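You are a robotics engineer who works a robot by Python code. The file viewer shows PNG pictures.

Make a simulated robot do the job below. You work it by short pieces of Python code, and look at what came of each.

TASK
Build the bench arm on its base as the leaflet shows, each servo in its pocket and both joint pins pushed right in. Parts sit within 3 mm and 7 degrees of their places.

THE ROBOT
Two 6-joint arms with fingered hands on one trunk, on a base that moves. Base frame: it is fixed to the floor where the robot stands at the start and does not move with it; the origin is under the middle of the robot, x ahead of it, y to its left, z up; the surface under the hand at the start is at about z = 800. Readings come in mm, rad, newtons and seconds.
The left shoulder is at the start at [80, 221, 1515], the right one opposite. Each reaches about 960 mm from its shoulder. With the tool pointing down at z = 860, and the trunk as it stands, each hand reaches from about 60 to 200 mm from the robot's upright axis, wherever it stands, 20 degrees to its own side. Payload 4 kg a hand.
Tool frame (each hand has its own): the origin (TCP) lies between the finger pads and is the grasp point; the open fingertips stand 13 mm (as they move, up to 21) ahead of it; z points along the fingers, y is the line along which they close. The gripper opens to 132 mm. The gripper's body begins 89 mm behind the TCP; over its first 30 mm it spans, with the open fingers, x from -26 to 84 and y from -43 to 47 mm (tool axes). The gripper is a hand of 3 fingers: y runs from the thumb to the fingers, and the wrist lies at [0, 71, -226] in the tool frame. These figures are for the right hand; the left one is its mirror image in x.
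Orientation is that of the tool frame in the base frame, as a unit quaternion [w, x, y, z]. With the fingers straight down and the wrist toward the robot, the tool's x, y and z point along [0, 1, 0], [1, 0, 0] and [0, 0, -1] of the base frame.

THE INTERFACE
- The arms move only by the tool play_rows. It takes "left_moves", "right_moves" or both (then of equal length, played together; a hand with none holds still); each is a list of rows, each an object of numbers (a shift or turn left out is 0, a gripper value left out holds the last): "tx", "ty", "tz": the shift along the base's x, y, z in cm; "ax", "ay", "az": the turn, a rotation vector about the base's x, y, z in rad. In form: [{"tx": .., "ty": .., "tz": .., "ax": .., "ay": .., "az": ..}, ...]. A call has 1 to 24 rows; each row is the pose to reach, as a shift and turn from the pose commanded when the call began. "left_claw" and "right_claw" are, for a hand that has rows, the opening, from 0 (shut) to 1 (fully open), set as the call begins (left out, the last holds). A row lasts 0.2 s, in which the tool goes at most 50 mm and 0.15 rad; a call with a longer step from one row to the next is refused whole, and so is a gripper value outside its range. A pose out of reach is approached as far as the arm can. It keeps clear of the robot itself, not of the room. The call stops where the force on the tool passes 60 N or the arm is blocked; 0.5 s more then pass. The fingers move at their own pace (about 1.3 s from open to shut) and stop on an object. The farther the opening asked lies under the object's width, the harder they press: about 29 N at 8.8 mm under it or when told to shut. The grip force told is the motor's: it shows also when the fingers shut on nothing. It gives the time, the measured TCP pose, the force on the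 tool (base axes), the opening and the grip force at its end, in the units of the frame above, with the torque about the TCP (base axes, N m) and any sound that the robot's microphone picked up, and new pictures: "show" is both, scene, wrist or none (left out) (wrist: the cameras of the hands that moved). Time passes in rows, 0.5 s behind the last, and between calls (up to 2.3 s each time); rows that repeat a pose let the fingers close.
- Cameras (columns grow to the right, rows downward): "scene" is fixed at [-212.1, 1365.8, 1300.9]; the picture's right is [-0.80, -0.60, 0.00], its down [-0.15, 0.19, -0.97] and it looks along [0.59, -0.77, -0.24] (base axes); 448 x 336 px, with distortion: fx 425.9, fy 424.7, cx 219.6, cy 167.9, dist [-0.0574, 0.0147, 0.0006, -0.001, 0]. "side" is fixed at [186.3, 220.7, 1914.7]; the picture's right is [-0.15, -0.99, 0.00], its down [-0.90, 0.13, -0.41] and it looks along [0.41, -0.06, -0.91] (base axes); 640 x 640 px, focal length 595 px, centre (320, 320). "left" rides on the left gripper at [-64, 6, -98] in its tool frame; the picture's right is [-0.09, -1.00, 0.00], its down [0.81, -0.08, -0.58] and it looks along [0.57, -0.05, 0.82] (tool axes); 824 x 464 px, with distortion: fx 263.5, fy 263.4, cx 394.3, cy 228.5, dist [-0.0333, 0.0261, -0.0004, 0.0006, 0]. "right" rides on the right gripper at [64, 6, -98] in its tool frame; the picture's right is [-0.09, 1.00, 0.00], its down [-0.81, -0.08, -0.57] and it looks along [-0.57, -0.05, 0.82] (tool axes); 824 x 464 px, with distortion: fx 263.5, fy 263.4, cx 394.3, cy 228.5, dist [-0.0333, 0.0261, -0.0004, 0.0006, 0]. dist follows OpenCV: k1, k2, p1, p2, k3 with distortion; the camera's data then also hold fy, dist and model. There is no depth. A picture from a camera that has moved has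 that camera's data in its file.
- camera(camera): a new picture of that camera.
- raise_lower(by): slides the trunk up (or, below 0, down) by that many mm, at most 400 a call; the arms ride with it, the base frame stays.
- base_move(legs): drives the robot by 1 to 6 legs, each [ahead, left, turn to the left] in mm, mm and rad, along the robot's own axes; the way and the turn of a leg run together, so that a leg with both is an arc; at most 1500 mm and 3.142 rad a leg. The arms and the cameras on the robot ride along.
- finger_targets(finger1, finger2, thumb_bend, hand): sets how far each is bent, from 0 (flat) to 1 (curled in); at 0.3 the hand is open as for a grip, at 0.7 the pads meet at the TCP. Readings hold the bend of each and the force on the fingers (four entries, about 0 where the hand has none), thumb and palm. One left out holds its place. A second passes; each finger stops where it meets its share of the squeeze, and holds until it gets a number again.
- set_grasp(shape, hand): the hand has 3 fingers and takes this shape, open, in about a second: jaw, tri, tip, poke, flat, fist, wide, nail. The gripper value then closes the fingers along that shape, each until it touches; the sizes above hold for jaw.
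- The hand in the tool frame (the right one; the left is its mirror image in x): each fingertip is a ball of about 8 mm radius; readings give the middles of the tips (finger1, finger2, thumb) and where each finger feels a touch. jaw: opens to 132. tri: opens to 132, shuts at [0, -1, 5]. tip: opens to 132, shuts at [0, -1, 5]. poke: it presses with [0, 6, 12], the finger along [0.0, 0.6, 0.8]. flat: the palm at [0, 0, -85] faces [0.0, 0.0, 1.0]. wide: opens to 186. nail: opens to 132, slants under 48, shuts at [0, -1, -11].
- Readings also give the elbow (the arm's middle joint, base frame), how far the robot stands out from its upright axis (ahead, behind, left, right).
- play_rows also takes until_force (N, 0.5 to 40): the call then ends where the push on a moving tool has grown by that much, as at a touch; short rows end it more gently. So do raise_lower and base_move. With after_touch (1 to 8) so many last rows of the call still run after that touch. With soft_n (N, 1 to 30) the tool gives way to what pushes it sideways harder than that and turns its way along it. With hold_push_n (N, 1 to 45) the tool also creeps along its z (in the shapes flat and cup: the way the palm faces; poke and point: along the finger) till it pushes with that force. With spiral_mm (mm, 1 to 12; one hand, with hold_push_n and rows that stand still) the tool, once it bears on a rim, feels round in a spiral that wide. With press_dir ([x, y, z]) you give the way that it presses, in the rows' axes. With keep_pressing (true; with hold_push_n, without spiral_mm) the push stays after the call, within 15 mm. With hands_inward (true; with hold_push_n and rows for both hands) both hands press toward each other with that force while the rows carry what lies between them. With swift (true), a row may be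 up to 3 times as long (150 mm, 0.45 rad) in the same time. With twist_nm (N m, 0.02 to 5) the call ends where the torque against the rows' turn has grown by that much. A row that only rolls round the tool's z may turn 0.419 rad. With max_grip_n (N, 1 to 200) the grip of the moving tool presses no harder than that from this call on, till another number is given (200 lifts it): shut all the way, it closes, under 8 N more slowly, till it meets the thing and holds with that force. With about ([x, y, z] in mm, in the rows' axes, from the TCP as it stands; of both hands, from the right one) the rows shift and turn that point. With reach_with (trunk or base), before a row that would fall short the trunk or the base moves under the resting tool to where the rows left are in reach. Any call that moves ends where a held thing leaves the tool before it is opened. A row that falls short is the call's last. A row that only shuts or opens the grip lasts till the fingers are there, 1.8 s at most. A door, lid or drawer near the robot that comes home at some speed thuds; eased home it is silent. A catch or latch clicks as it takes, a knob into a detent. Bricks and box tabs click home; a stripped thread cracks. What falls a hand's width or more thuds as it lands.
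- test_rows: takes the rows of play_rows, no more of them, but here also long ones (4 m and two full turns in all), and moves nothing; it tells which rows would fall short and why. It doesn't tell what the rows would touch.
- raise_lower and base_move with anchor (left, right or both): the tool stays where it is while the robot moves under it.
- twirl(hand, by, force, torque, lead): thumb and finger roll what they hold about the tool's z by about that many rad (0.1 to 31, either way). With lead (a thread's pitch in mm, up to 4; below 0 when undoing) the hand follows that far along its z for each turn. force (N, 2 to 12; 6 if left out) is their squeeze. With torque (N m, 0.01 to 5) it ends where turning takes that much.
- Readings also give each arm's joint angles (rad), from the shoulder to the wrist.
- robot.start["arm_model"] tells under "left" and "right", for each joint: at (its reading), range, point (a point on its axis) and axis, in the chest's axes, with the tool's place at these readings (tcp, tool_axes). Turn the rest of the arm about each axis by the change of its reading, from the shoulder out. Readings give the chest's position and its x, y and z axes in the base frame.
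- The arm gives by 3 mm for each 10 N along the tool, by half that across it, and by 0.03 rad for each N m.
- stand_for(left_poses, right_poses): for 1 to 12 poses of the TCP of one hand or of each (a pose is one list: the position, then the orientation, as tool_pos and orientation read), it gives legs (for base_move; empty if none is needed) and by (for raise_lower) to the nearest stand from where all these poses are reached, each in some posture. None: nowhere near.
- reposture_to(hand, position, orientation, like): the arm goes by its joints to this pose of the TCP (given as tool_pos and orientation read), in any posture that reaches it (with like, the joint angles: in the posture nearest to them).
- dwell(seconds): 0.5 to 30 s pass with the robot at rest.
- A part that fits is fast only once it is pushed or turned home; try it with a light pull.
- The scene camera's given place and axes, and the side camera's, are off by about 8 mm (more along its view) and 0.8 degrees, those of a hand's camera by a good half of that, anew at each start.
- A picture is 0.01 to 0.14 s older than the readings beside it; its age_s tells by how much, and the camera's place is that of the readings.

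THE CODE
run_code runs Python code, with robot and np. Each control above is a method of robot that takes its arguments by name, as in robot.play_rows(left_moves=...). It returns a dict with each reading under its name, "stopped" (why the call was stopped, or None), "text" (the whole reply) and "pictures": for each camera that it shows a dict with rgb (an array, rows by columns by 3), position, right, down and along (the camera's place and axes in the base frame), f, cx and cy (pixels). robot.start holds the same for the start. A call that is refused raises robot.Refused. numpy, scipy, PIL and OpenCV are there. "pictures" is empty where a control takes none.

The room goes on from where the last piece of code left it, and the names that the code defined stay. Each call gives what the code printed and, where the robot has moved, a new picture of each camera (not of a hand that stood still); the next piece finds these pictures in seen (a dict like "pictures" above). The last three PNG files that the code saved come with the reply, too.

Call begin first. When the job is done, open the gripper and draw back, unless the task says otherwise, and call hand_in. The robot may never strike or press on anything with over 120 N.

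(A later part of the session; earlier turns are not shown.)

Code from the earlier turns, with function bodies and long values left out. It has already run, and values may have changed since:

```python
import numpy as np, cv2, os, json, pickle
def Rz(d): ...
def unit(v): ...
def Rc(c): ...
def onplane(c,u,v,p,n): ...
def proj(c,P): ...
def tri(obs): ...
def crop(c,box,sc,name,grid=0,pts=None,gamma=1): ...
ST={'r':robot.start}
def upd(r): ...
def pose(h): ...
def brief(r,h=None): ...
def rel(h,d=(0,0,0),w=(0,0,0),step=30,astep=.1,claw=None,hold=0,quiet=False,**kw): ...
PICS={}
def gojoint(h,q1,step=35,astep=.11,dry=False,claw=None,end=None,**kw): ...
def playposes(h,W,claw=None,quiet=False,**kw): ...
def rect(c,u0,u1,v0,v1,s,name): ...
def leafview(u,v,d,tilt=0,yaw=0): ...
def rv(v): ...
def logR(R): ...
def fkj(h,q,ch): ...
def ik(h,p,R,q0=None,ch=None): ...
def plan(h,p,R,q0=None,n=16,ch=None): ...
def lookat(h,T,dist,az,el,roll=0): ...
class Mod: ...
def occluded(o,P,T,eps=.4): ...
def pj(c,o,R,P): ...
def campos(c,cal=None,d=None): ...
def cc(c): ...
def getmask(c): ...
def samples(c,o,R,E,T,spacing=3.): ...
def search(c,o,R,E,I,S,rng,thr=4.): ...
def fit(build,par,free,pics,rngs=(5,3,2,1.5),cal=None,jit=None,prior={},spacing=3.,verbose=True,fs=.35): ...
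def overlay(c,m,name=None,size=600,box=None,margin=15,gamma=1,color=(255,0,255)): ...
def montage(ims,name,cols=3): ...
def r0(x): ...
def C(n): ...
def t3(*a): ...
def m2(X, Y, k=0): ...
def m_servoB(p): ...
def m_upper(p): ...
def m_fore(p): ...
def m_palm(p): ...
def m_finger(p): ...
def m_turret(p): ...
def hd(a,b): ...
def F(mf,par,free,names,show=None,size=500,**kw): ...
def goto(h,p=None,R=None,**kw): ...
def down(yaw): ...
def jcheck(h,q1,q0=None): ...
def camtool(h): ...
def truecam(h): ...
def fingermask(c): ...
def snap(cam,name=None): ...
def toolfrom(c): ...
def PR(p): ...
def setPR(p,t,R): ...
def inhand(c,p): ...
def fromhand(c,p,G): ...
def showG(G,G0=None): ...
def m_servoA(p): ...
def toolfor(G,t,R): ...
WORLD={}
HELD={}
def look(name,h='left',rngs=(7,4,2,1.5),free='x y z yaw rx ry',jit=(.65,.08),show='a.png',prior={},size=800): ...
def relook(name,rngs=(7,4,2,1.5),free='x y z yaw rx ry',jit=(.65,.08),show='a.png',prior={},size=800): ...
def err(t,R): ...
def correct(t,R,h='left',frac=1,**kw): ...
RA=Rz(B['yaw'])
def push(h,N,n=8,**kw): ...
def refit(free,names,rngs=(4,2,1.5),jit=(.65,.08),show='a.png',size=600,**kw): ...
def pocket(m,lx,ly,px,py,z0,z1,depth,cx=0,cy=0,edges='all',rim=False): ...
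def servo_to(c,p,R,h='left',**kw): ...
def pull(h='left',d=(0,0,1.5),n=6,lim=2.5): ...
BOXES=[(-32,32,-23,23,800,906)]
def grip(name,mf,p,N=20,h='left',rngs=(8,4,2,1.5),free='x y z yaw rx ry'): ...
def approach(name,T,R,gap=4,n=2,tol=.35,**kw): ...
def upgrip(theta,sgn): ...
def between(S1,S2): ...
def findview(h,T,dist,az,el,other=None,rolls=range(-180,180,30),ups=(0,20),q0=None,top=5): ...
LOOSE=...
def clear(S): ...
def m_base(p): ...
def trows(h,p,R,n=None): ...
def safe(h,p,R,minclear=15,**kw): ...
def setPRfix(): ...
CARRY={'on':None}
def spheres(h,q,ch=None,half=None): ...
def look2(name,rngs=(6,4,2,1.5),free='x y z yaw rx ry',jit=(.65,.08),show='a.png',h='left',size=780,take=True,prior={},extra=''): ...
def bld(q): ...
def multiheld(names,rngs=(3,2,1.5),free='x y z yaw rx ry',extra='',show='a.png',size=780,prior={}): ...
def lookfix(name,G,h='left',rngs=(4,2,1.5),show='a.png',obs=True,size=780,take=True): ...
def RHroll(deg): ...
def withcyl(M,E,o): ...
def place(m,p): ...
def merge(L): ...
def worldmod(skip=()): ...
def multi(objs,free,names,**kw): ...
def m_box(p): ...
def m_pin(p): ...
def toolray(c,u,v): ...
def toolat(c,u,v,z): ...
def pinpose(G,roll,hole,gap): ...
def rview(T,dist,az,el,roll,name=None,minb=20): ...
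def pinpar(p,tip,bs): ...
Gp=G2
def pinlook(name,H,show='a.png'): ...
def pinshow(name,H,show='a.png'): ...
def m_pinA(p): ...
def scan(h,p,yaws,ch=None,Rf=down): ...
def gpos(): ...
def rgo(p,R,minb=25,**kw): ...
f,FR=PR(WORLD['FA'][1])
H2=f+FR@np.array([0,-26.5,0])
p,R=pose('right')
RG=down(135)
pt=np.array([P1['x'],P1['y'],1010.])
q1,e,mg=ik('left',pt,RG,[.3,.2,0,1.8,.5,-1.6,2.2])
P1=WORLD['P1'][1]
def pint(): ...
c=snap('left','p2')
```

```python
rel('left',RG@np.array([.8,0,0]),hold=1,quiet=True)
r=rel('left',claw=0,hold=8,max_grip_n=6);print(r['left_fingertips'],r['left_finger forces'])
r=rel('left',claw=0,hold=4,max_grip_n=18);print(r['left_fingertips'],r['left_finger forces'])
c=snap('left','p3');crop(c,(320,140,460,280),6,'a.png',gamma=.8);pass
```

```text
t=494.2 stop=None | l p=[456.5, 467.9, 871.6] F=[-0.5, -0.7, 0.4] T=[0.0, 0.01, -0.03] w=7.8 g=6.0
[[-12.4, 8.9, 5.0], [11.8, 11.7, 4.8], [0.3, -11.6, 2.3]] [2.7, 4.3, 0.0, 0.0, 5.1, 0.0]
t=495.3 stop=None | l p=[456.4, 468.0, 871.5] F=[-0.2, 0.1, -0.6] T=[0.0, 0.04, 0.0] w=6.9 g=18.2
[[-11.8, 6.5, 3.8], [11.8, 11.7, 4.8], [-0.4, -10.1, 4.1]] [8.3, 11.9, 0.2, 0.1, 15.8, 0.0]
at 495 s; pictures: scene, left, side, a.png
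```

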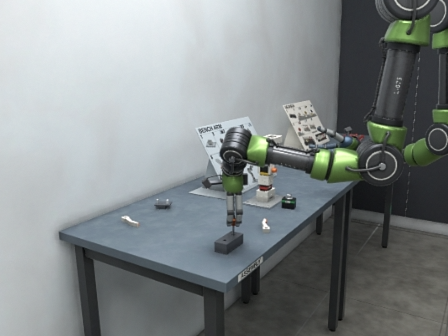

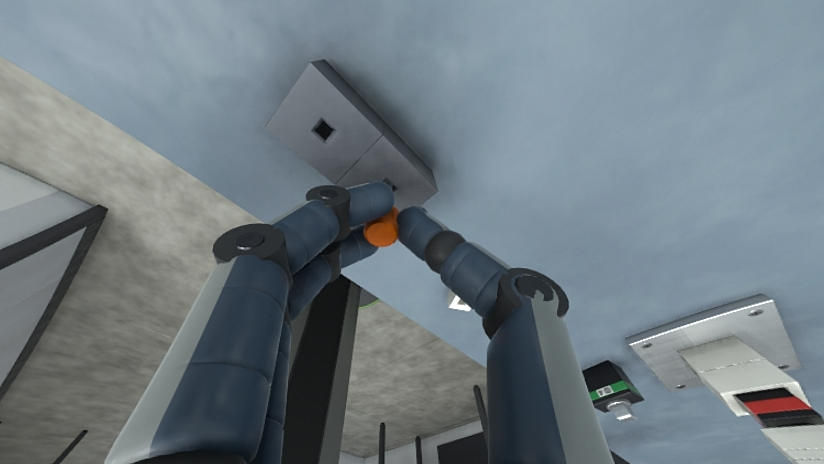

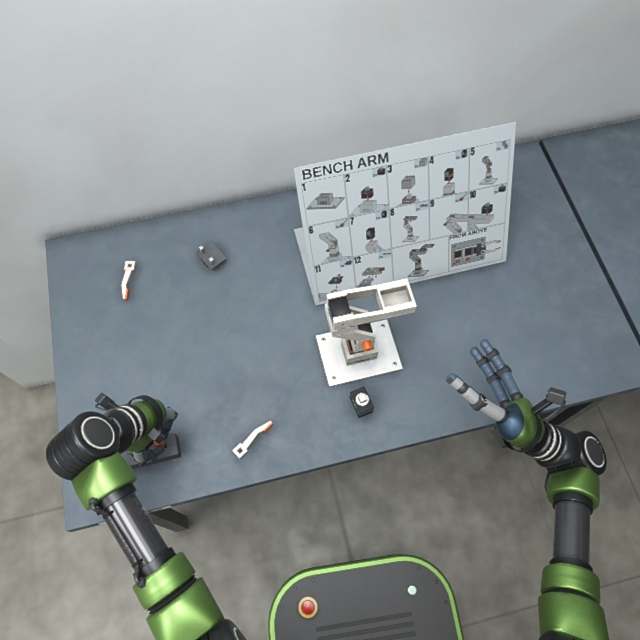

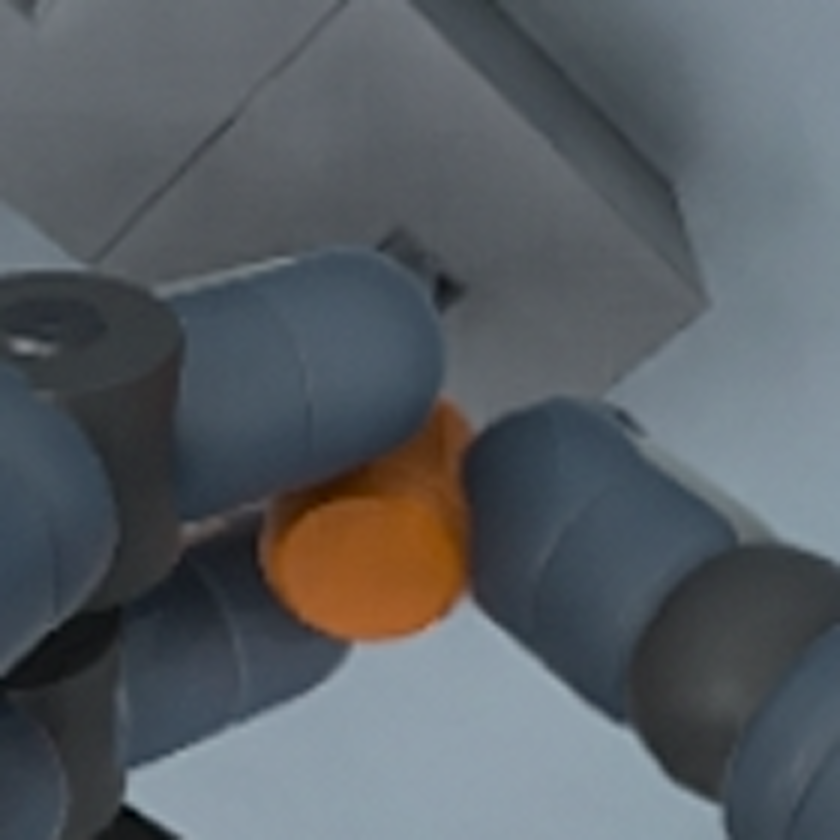

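```python
mf,pp=WORLD.pop('P1');pp=dict(pp,L=54.2,tip=1)
Gold=Gp
HELD.update(mf=m_pin,p=pp,G=(np.array([.4,3.6,11.5]),Gp[1].copy()),c=PICS['p3'])
r=rel('left',[0,0,40],step=3,until_force=5)
r=rel('left',[0,0,50],step=10)
CARRY['on']='left'
LOOSE['PIN']=(452,491,45,832)
r=upd(robot.raise_lower(by=100));brief(r);print(r['left_fingertips'],r['left_finger forces'])
for gap in(70,5,-54):
    tp,tR=pinpose(HELD['G'],55,H2,gap);q,e,mg=ik('left',tp,tR,[-.8,0,0,1.5,-.8,-.6,1.7]);print(tp,q,e,mg,clear(spheres('left',q)))
tp,tR=pinpose(HELD['G'],55,H2,70);q1=ik('left',tp,tR,[-.8,0,0,1.5,-.8,-.6,1.7])[0]
jcheck('left',q1);print(between(spheres('left',q1),spheres('right',ST['r']['right_joint angles'])))
```

```text
t=498.6 stop=None | l p=[456.5, 466.8, 911.1] F=[-0.5, -0.2, -0.3] T=[0.0, -0.02, -0.01] w=6.6 g=18.1
t=500.0 stop=None | l p=[457.3, 466.9, 961.1] F=[0.4, -0.2, 0.5] T=[0.0, 0.01, -0.02] w=6.5 g=18.1
t=501.8 stop=None | l p=[455.8, 467.4, 1060.5] F=[0.3, 0.6, -0.8] T=[-0.02, -0.01, 0.0] w=6.5 g=18.6 | r p=[460.0, -59.2, 1123.2] F=[0.1, 1.4, -0.3] T=[0.01, -0.03, 0.03] w=131.8 g=0.0
[[-12.5, 7.1, 5.4], [11.8, 11.7, 4.8], [-0.4, -10.1, 4.1]] [8.9, 13.0, 0.0, 0.1, 16.1, 0.0]
[ 422.41  110.08 1027.8 ] [-1.03 -0.29  0.    1.69 -0.98 -0.75  1.97] 0.005369510449231544 0.8354304783408013 (np.float64(68.1236562744857), 'tower')
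[ 487.16  115.69 1027.8 ] [-0.83 -0.2   0.    1.61 -0.85 -0.6   1.75] 0.00037494659792532836 0.9478815294725293 (np.float64(3.1238918604495467), 'tower')
[ 545.95  120.77 1027.8 ] [-0.69 -0.1   0.    1.52 -0.7  -0.51  1.56] 5.1882554172842756e-05 1.0470931753232895 (np.float64(-3.4237318402597126), 'tower')
jpath min [422.4  110.09 981.45] max [ 478.72  465.77 1063.99] clear 51 tower
104.29680074595518
at 502 s; pictures: scene, right, left, side
```

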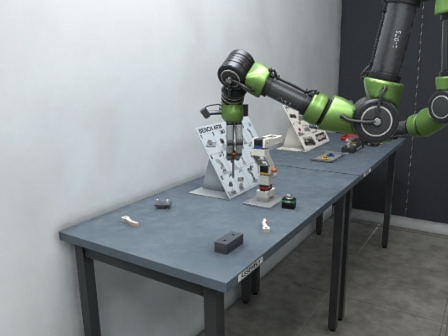

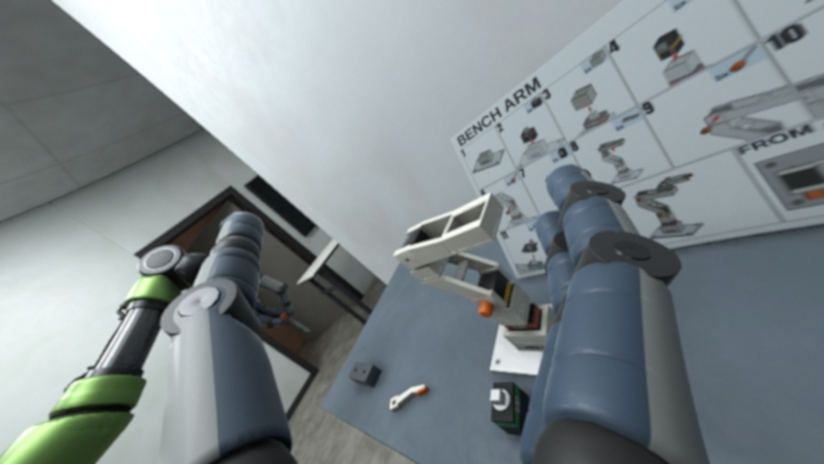

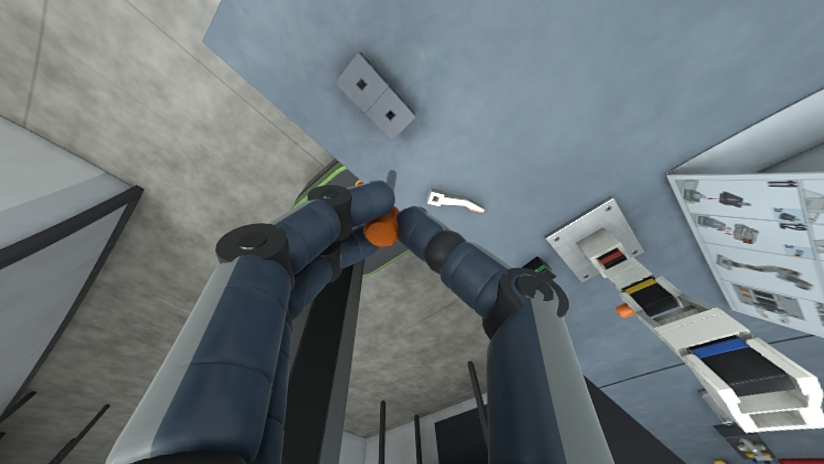

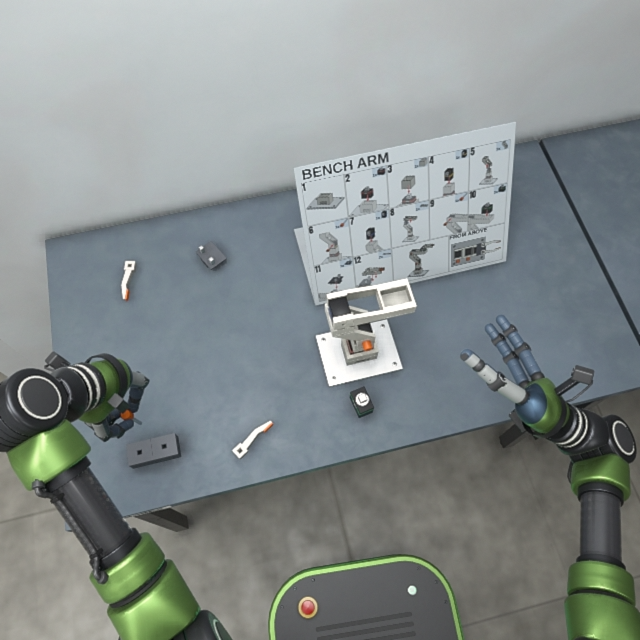

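```python
t=trows('left',tp,tR);print(t['text'][:300])
gojoint('left',q1,end=(tp,tR),step=25,astep=.09)
print(ST['r']['left_joint angles'],ST['r']['left_fingertips'])
c=snap('left','p4');pp=fromhand(c,HELD['p'],HELD['G']);t,R=PR(pp);mid=t-R[:,2]*30;print(mid)
SL=[spheres('left',ST['r']['left_joint angles'])]
for az,el,dist in((275,5,190),(275,50,190),(275,65,190)):
    print(az,el);V=findview('right',mid,dist,az,el,other=SL,rolls=range(45,150,15),ups=(0,),top=3)
```

```text
every row is in reach
left fingertips at the last pose, as now bent (base frame): [[427.0, 104.0, 1042.0], [425.0, 127.0, 1032.0], [426.0, 104.0, 1021.0]]
t=507.7 stop=None | l p=[421.7, 109.1, 1027.5] F=[0.2, -0.2, -0.5] T=[-0.01, 0.0, 0.0] w=6.4 g=17.8
[-1.047, -0.29, 0.0, 1.689, -0.988, -0.771, 1.974] [[-12.6, 5.5, 4.3], [12.1, 10.7, 3.9], [-0.4, -10.1, 4.1]]
[ 463.3   115.59 1030.58]
275 5
(105, 0, 0.57, 80, 62, array([ 0.2 , -0.12,  0.  ,  1.34,  2.14, -1.43,  1.18]), array([ 471.82,   42.44, 1034.67]))
(120, 0, 0.79, 68, 50, array([ 0.2 , -0.18,  0.  ,  1.51,  2.  , -1.21,  1.48]), array([ 471.15,   42.34, 1034.21]))
(135, 0, 0.93, 49, 35, array([ 0.18, -0.2 ,  0.  ,  1.64,  1.78, -1.05,  1.84]), array([ 470.38,   42.25, 1033.93]))
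275 50
(90, 0, 0.64, 64, 65, array([ 0.06, -0.2 ,  0.  ,  1.93,  1.43, -1.34,  1.23]), array([ 470.17,   67.33, 1085.92]))
(105, 0, 0.54, 84, 69, array([-0.02, -0.24,  0.  ,  2.03,  1.26, -1.12,  1.53]), array([ 469.68,   66.8 , 1085.52]))
(120, 0, 0.46, 84, 64, array([-0.12, -0.25,  0.  ,  2.1 ,  0.98, -0.96,  1.92]), array([ 469.04,   66.39, 1085.22]))
275 65
(90, 0, 0.49, 68, 71, array([-0.1 , -0.19,  0.  ,  2.07,  1.1 , -1.3 ,  1.39]), array([ 468.78,   83.25, 1096.64]))
(75, 0, 0.49, 52, 62, array([-0.02, -0.14,  0.  ,  1.98,  1.24, -1.52,  1.14]), array([ 469.07,   83.95, 1096.95]))
(105, 0, 0.43, 87, 76, array([-0.2 , -0.22,  0.  ,  2.14,  0.87, -1.1 ,  1.72]), array([ 468.3 ,   82.64, 1096.37]))
at 508 s; pictures: scene, left, side
```

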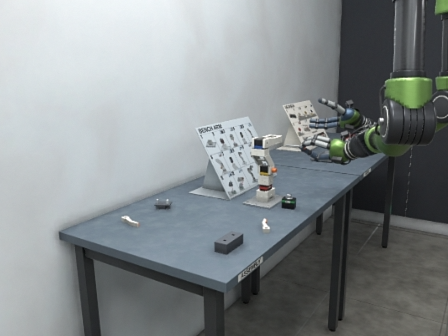

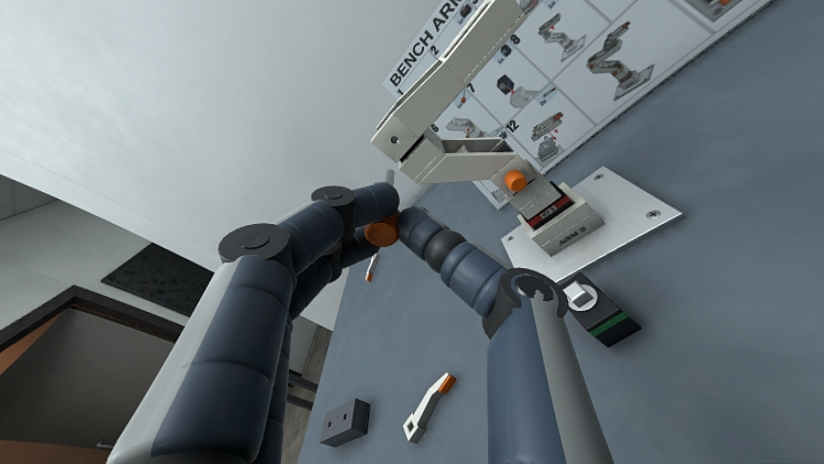

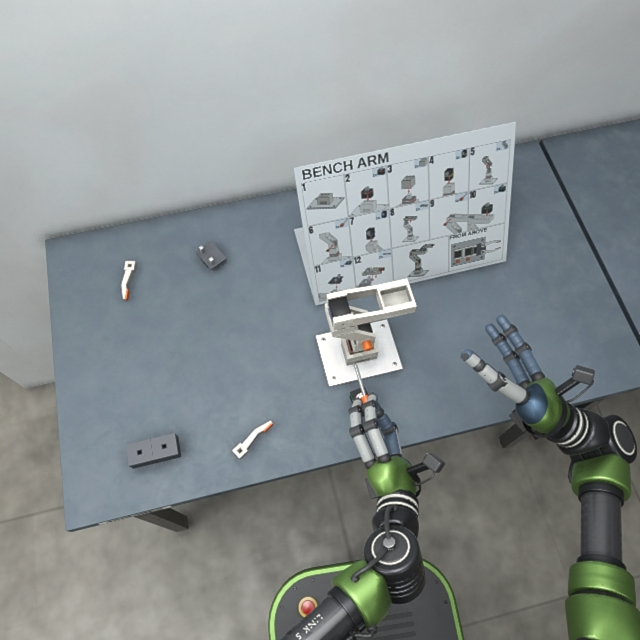

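```python
rview(mid,185,275,62,100,'p5')
rview(mid,185,275,5,105,'p6')
snap('left','p7')
pp=fromhand(PICS['p7'],HELD['p'],HELD['G']);t,R=PR(pp)
ims=[]
for n in('p5','p6','p7'):
    k=PICS[n];ct=proj(cc(k),[t-R[:,2]*22])[0].round().astype(int);w=130;box=(ct[0]-w//2,ct[1]-w//2,ct[0]+w//2,ct[1]+w//2)
    ims.append(overlay(k,place(m_pin(pp),pp),box=box,size=550,gamma=.8))
montage(ims,'a.png')
```

```text
gap to left 57
t=511.5 stop=None | r p=[470.6, 82.4, 1089.5] F=[0.3, 0.2, -0.4] T=[-0.01, 0.01, 0.04] w=131.8 g=0.0
gap to left 55
t=514.3 stop=None | r p=[470.4, 46.5, 1034.3] F=[0.1, 0.2, -0.8] T=[-0.02, -0.01, 0.03] w=131.8 g=0.1
at 514 s; pictures: scene, right, side, a.png
```

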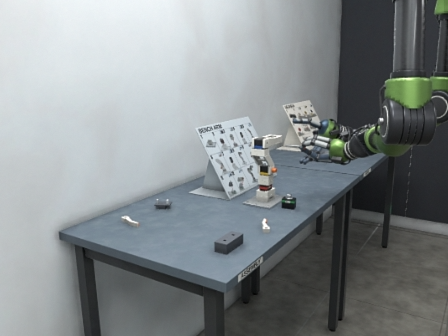

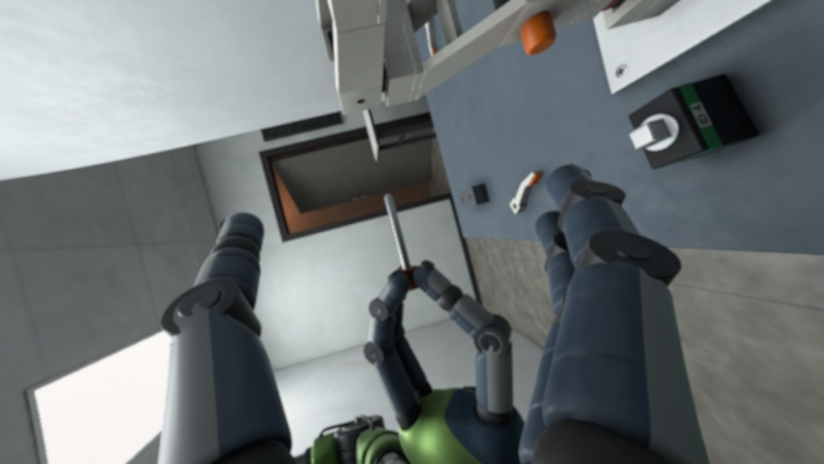

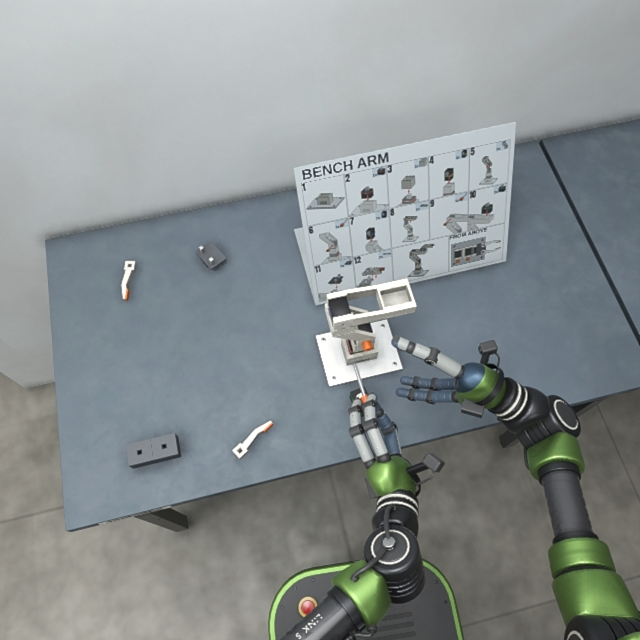

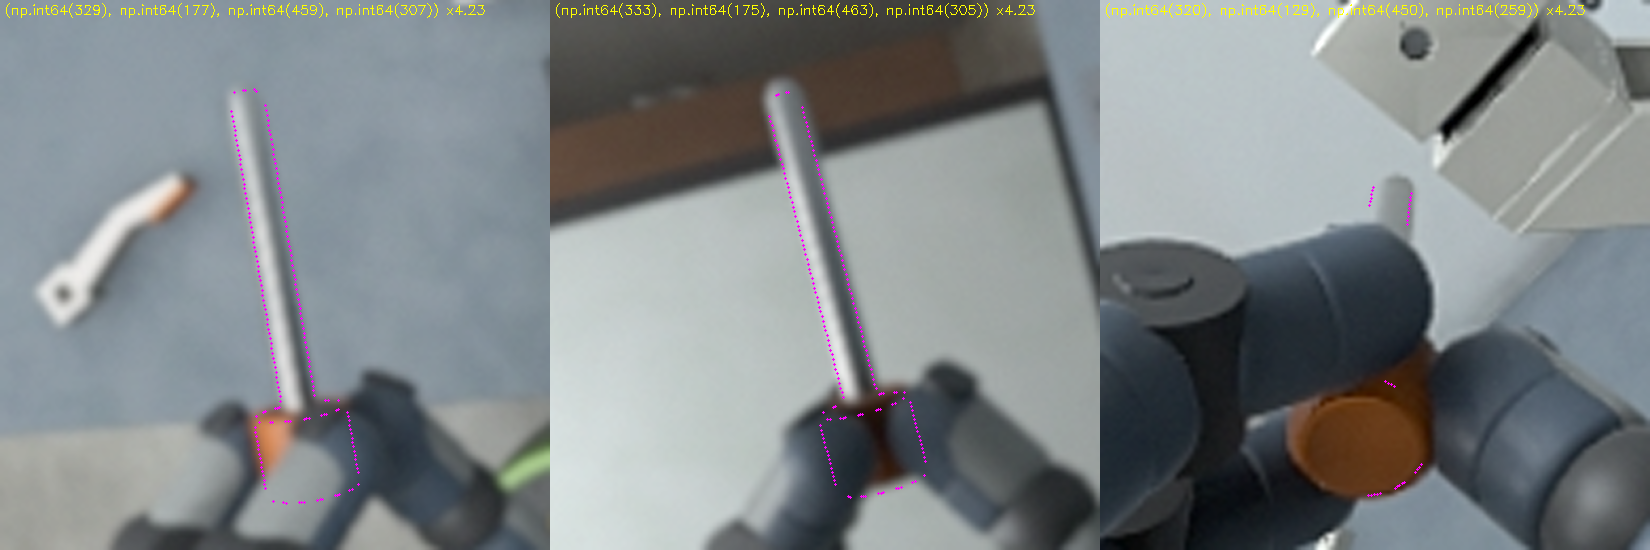

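```python
pics=[PICS[n] for n in('p5','p6','p7')]
W=worldmod();fit(lambda p:W,{},[],pics,rngs=(5,3,1.5),jit=(.65,.08))
pp=fromhand(PICS['p7'],HELD['p'],HELD['G']);t,R=PR(pp);pp=pinpar(pp,t-R[:,2]*54.2,t)
def m_shaft(p):
    m=Mod();m.cyl=[((0,0,-52),(0,0,-4),2.9)];m.line((0,0,-54),(0,0,-54.01));return m
pq=fit(lambda p:place(m_shaft(p),p),pp,'x y z yaw rx'.split(),pics[:2],rngs=(3,2,1.5),prior=dict(x=1.5),spacing=2)
G1=inhand(PICS['p7'],pq);print(G1[0],G1[0]-G1[1][:,2]*54.2)
ims=[]
t,R=PR(pq)
for n in('p5','p6','p7'):
    k=PICS[n];ct=proj(cc(k),[t-R[:,2]*(30 if n!='p7' else 50)])[0].round().astype(int);w=100 if n!='p7' else 40;box=(ct[0]-w//2,ct[1]-w//2,ct[0]+w//2,ct[1]+w//2)
    k2=dict(k,mask=[]);ims.append(overlay(k2,place(m_pin(pq),pq),box=box,size=550,gamma=.8))
montage(ims,'a.png')
```

```text
n,med|e|: [(901, 0.43), (844, 0.43), (980, 0.27)]
x=433.46(1.50) y=112.56(0.33) z=1031.21(0.20) yaw=-83.90(0.52) rx=89.39(0.43)
  n,med|e|: [(67, 0.41), (66, 0.16)]
[-0.49  2.43 11.32] [ 0.41  0.23 65.47]
at 514 s; pictures: a.png
```

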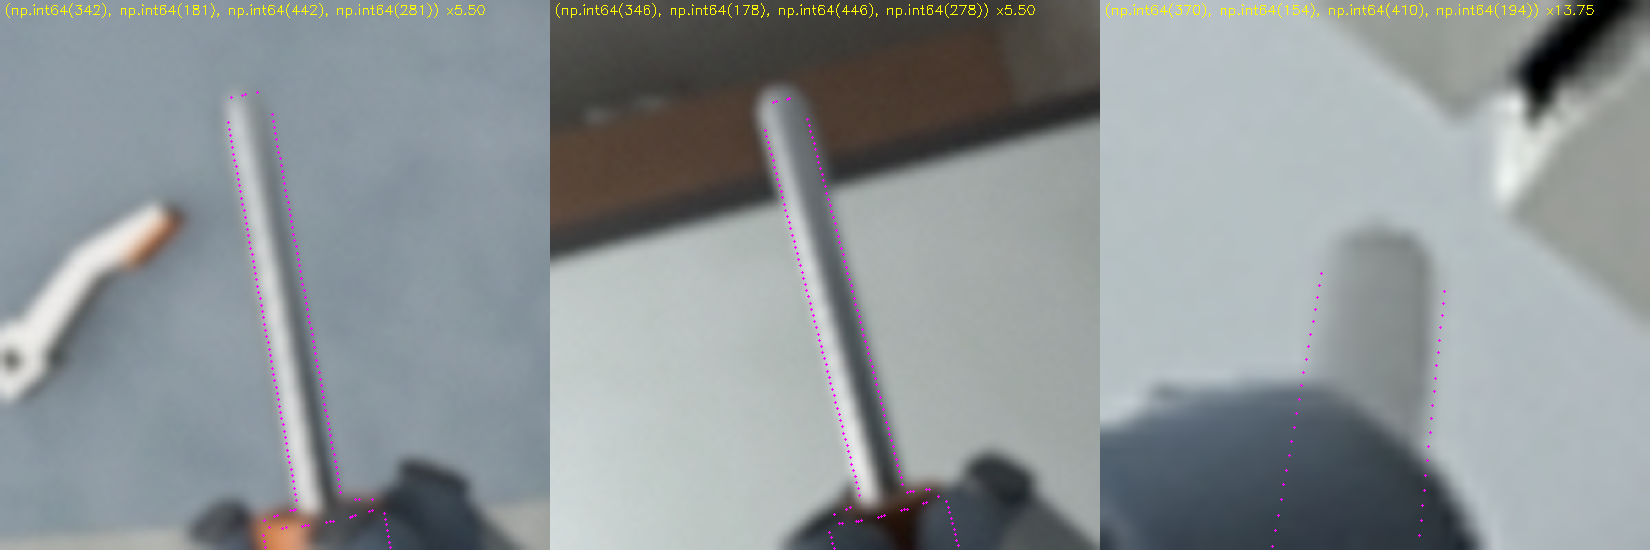

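```python
HELD.update(p=pq,G=G1,c=PICS['p7'])
RA2=Rz(-85.5)
def pinpose2(G,roll,hole,gap):
    R=RHroll(roll);a=R@G[1][:,2];t=-RA2[:,1];w=np.cross(a,t);R=rv(unit(w)*np.arcsin(np.linalg.norm(w)))@R
    org=np.array(hole)+t*(gap+HELD['p']['L']);return org-R@G[0],R
SL=[spheres('left',ik('left',*pinpose2(G1,55,H2,g))[0]) for g in(70,8,-54)]
for az,el,dist in((255,5,210),(250,20,210),(260,30,210)):
    print(az,el);V=findview('right',H2+[-10,0,0],dist,az,el,other=SL,rolls=range(75,135,15),ups=(0,),top=3)
tp,tR=pinpose2(G1,55,H2,9)
servo_to(PICS['p7'],tp,tR,step=6,until_force=3,hold=1)
```

```text
255 5
(90, 0, 0.43, 40, 30, array([ 0.08, -0.08,  0.  ,  1.19,  2.43, -1.36,  0.62]), array([ 525.55,   33.5 , 1037.36]))
(120, 0, 0.57, 44, 28, array([ 0.04, -0.21,  0.  ,  1.55,  2.29, -0.8 ,  1.17]), array([ 524.36,   33.72, 1036.27]))
(105, 0, 0.45, 50, 27, array([ 0.06, -0.16,  0.  ,  1.39,  2.41, -1.07,  0.86]), array([ 525.02,   33.59, 1036.73]))
250 20
(120, 0, 0.73, 62, 20, array([-0.08, -0.29,  0.  ,  1.83,  1.89, -0.45,  1.38]), array([ 518.1 ,   40.36, 1060.31]))
(75, 0, 0.68, 18, 15, array([ 0.08, -0.15,  0.  ,  1.43,  2.18, -1.29,  0.5 ]), array([ 519.78,   40.42, 1062.03]))
(105, 0, 0.71, 56, 15, array([-0.03, -0.28,  0.  ,  1.72,  2.15, -0.71,  0.95]), array([ 518.79,   40.28, 1060.74]))
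260 30
(105, 0, 0.79, 33, 35, array([ 0.04, -0.18,  0.  ,  1.78,  1.7 , -0.87,  1.32]), array([ 534.98,   43.06, 1075.72]))
(120, 0, 0.69, 52, 29, array([-0.02, -0.19,  0.  ,  1.88,  1.39, -0.68,  1.78]), array([ 534.27,   42.95, 1075.31]))
(90, 0, 0.89, 13, 32, array([ 0.1 , -0.14,  0.  ,  1.65,  1.85, -1.12,  1.01]), array([ 535.56,   43.28, 1076.26]))
t=517.2 stop=None | l p=[482.8, 116.5, 1030.5] F=[-0.2, -0.9, 0.8] T=[0.0, -0.02, 0.01] w=5.8 g=17.6
at 517 s; pictures: scene, left, side
```

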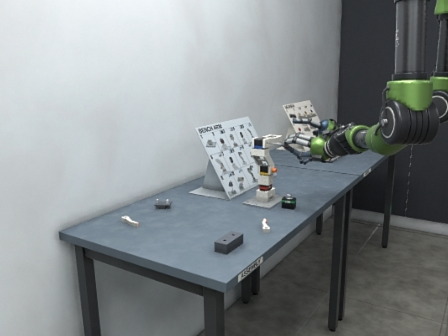

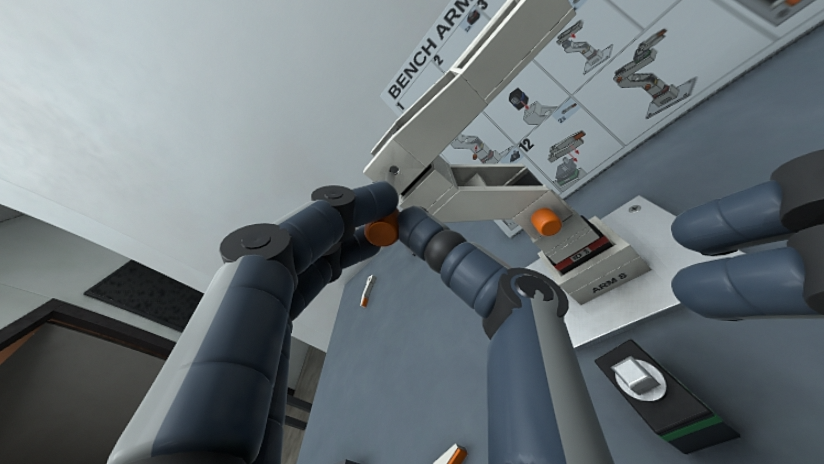

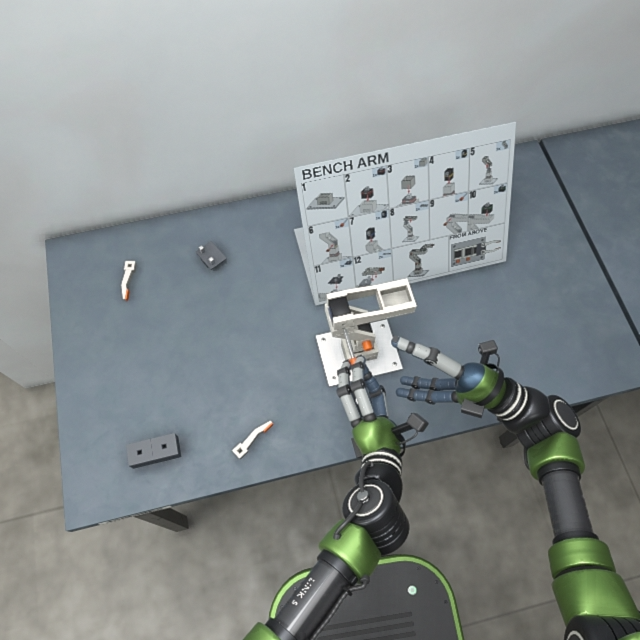

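```python
print('gap now',between(spheres('left',ST['r']['left_joint angles']),spheres('right',ST['r']['right_joint angles'])))
V=findview('right',H2+[-10,0,0],228,261,5,other=SL,rolls=(95,105,115),ups=(0,),top=3)
rgo(V[0][7],V[0][8],minb=12)
tip=pinlook('p8',H2)
```

```text
gap now 36.302966442418736
(105, 0, 0.6, 55, 56, array([ 0.17, -0.09,  0.  ,  1.33,  2.27, -1.22,  1.03]), array([ 531.84,   14.06, 1038.3 ]))
(115, 0, 0.68, 49, 56, array([ 0.17, -0.13,  0.  ,  1.44,  2.18, -1.05,  1.23]), array([ 531.4 ,   14.1 , 1037.97]))
(95, 0, 0.55, 48, 57, array([ 0.18, -0.04,  0.  ,  1.19,  2.31, -1.4 ,  0.85]), array([ 532.21,   14.03, 1038.7 ]))
gap to left 40
t=518.3 stop=None | r p=[530.4, 14.6, 1037.8] F=[-0.3, -0.4, -0.4] T=[0.02, -0.01, -0.01] w=131.8 g=0.0

  n,med|e|: [(1249, 0.31), (1255, 0.42)]
tip-hole (assembly) [ 0.81 -8.39  3.33] dir [0.01 1.   0.  ]
at 518 s; pictures: scene, right, side, a.png
```

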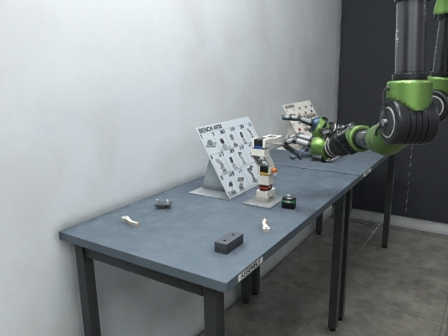

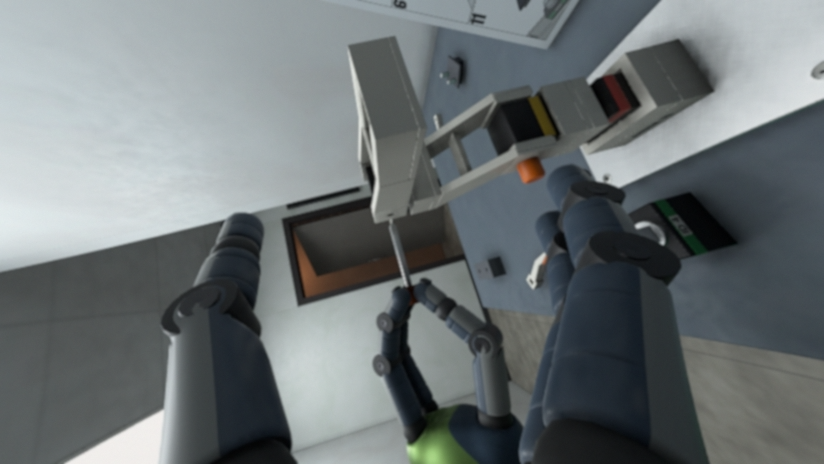

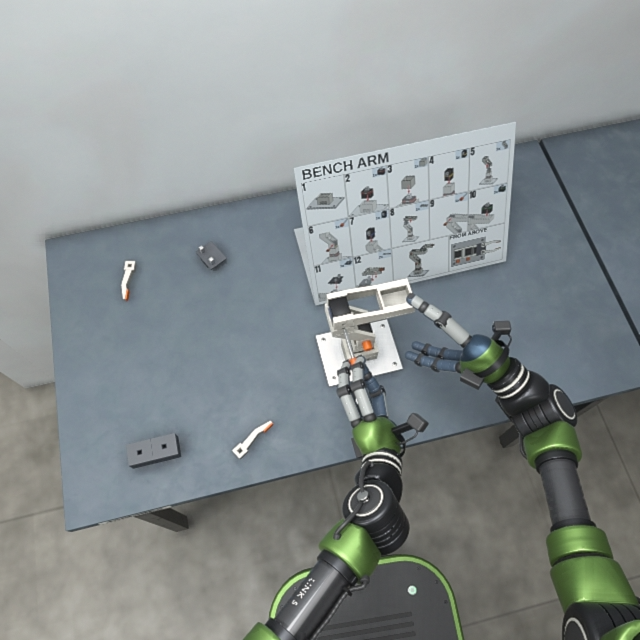

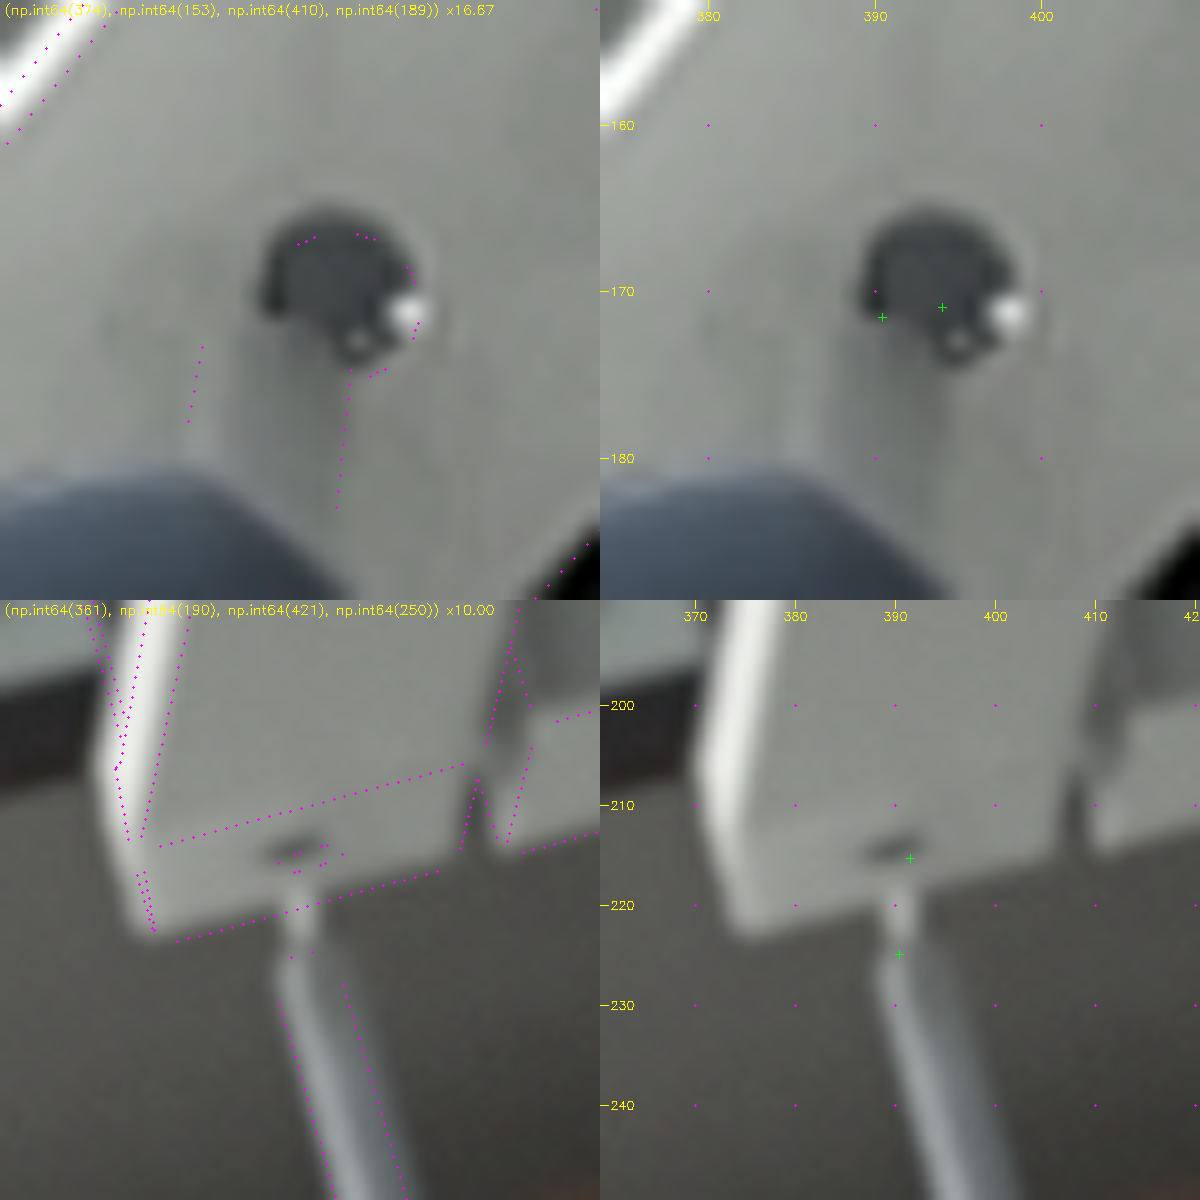

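```python
Hh,e=tri([(C('p8'),393.3,169.6),(C('p8o'),389.6,214.3)]);print(Hh,e,RA.T@(Hh-H2))
f,FR=PR(WORLD['FA'][1])
Hl=onplane(C('p8'),393.3,169.6,H2,FR[:,1]);print('left only',RA.T@(Hl-H2))
Hl4=None
for n in('p4','p7','p6','f10o'):
    k=C(n);uv=proj(k,[H2])[0];print(n,uv)
ims=[]
for n in('p7','p6','f10o'):
    k=C(n);uv=proj(k,[H2,Hh,Hl]);ct=uv[0].round().astype(int);w=50;ims.append(crop(k,(ct[0]-w//2,ct[1]-w//2,ct[0]+w//2,ct[1]+w//2),11,None,grid=10,gamma=.8,pts=uv))
montage(ims,'a.png')
pq2=fit(lambda p:place(m_shaft(p),p),pinpar(HELD['p'],tip,PR(HELD['p'])[0]),'z rx'.split(),[PICS['p8o']],rngs=(3,2,1.5),spacing=2)
t,R=PR(pq2);print('by observer',RA.T@(t-R[:,2]*54.2-Hh),RA.T@-R[:,2])
```

```text
[ 558.53  124.62 1031.96] [array([-0.4, -0.3]), array([ 0.4, -0. ])] [-0.03  1.34  1.06]
left only [ 0.39 -0.01  1.  ]
p4 [393.07 139.59]
p7 [394.75 139.62]
p6 [361.74 101.98]
f10o [392.27 162.28]
z=1034.35(0.26) rx=89.53(0.49)
  n,med|e|: [(56, 0.16)]
by observer [ 0.84 -9.73  1.95] [ 0.01  1.   -0.01]
at 518 s; pictures: a.png
```

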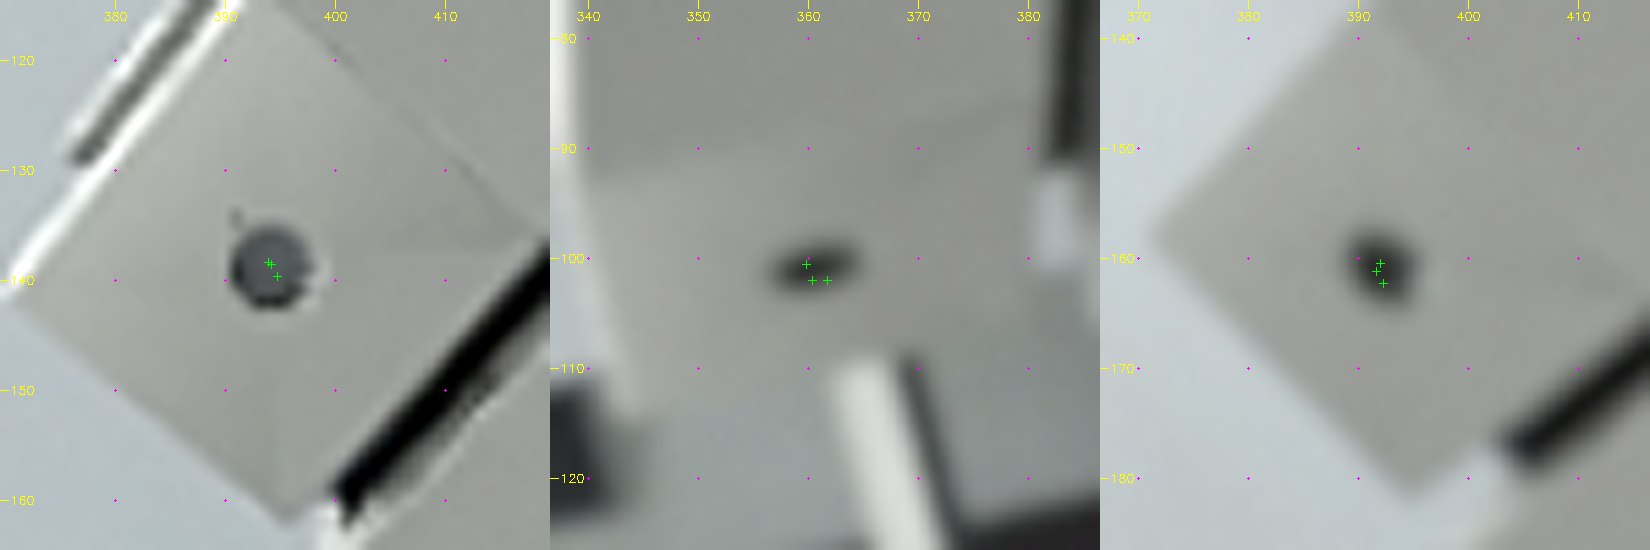

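```python
H2=H2+RA@np.array([.2,.7,.9])
rel('left',RA@np.array([-.65,4,-2.2]),hold=2,step=1.5,until_force=3)
tip=pinlook('p9',H2)
```

```text
t=519.7 stop=None | l p=[486.7, 119.5, 1027.6] F=[0.2, 0.7, 0.4] T=[0.02, 0.0, -0.02] w=5.8 g=18.2

  n,med|e|: [(1313, 0.31), (1184, 0.43)]
tip-hole (assembly) [-0.94 -4.89 -0.84] dir [0. 1. 0.]
at 520 s; pictures: scene, left, side, a.png
```

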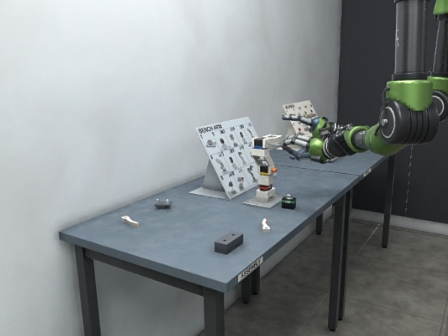

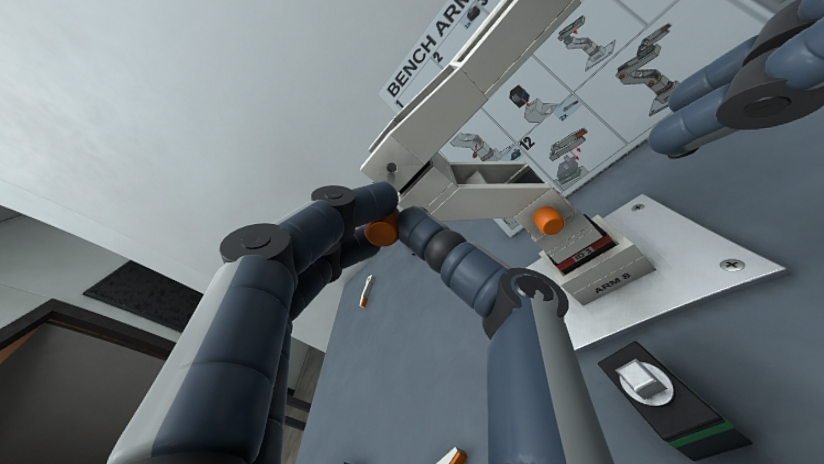

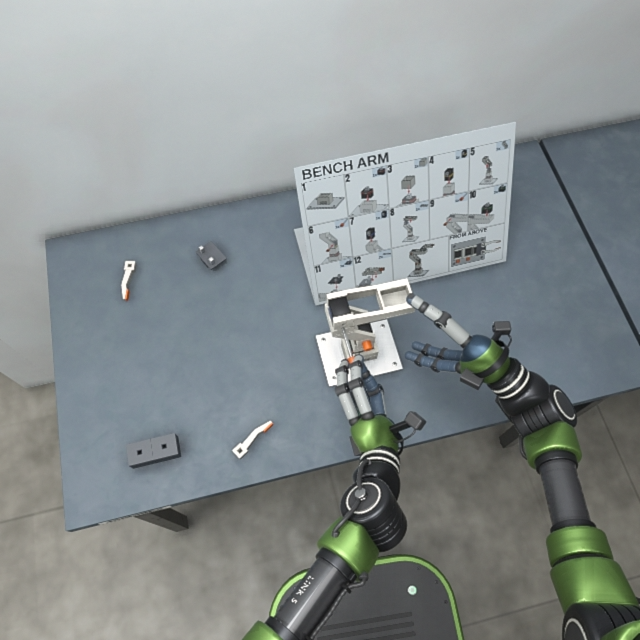

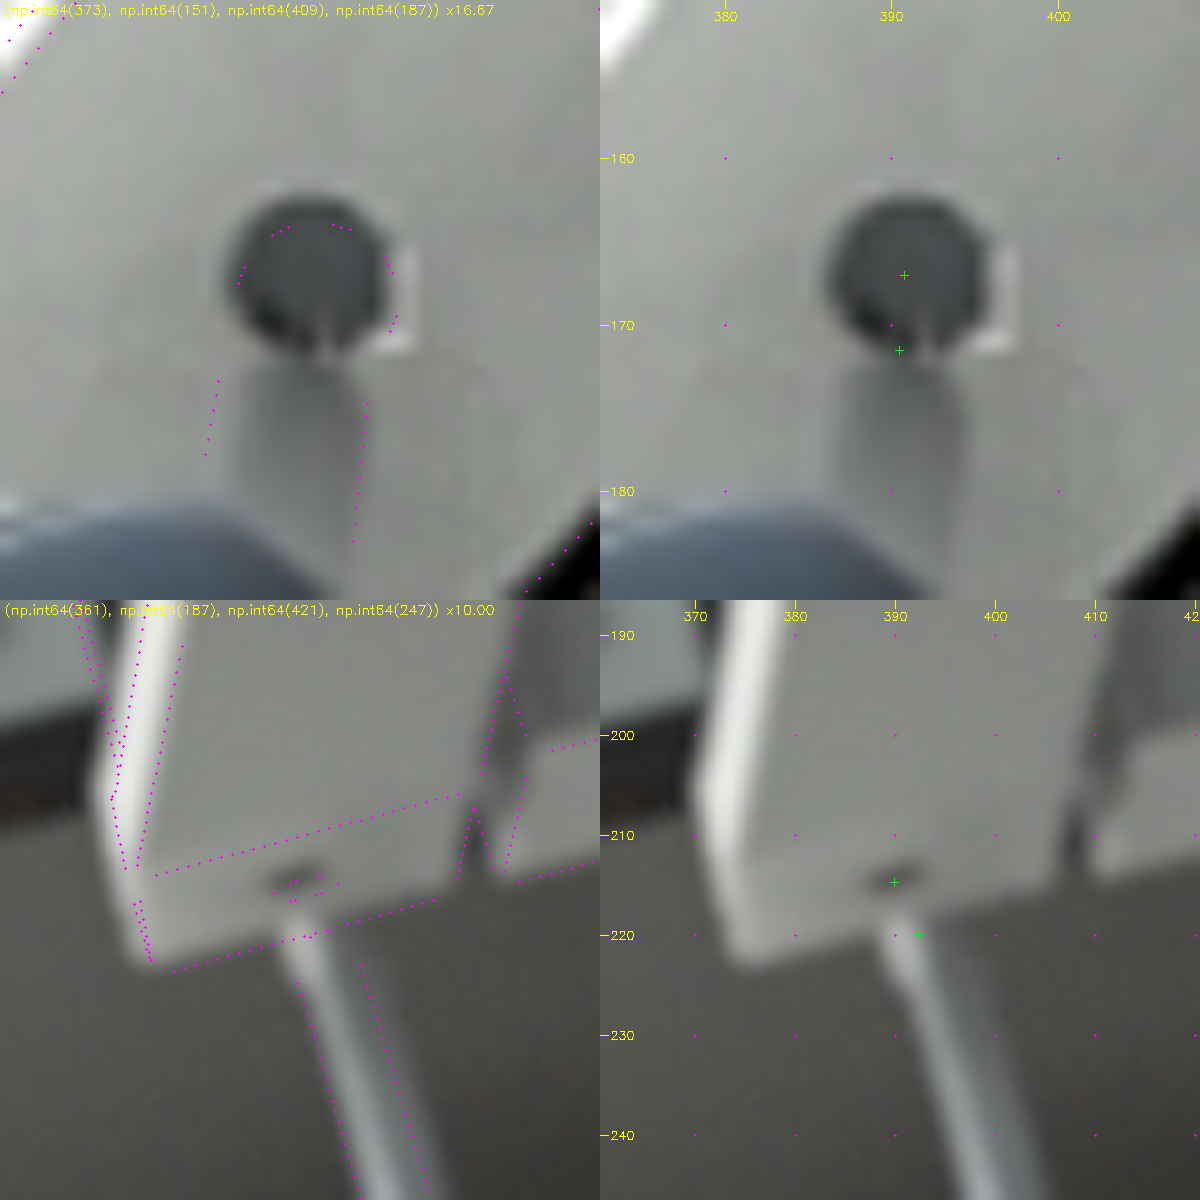

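```python
rel('left',RA@np.array([.7,1.5,.9]),hold=2,step=1.5)
tip=pinlook('p10',H2)
```

```text
t=520.6 stop=None | l p=[489.3, 117.5, 1028.1] F=[0.2, 0.8, 0.6] T=[0.01, -0.02, -0.02] w=5.8 g=17.3

  n,med|e|: [(1297, 0.34), (1179, 0.43)]
tip-hole (assembly) [-0.   -3.69  0.53] dir [0. 1. 0.]
at 521 s; pictures: scene, side, a.png
```

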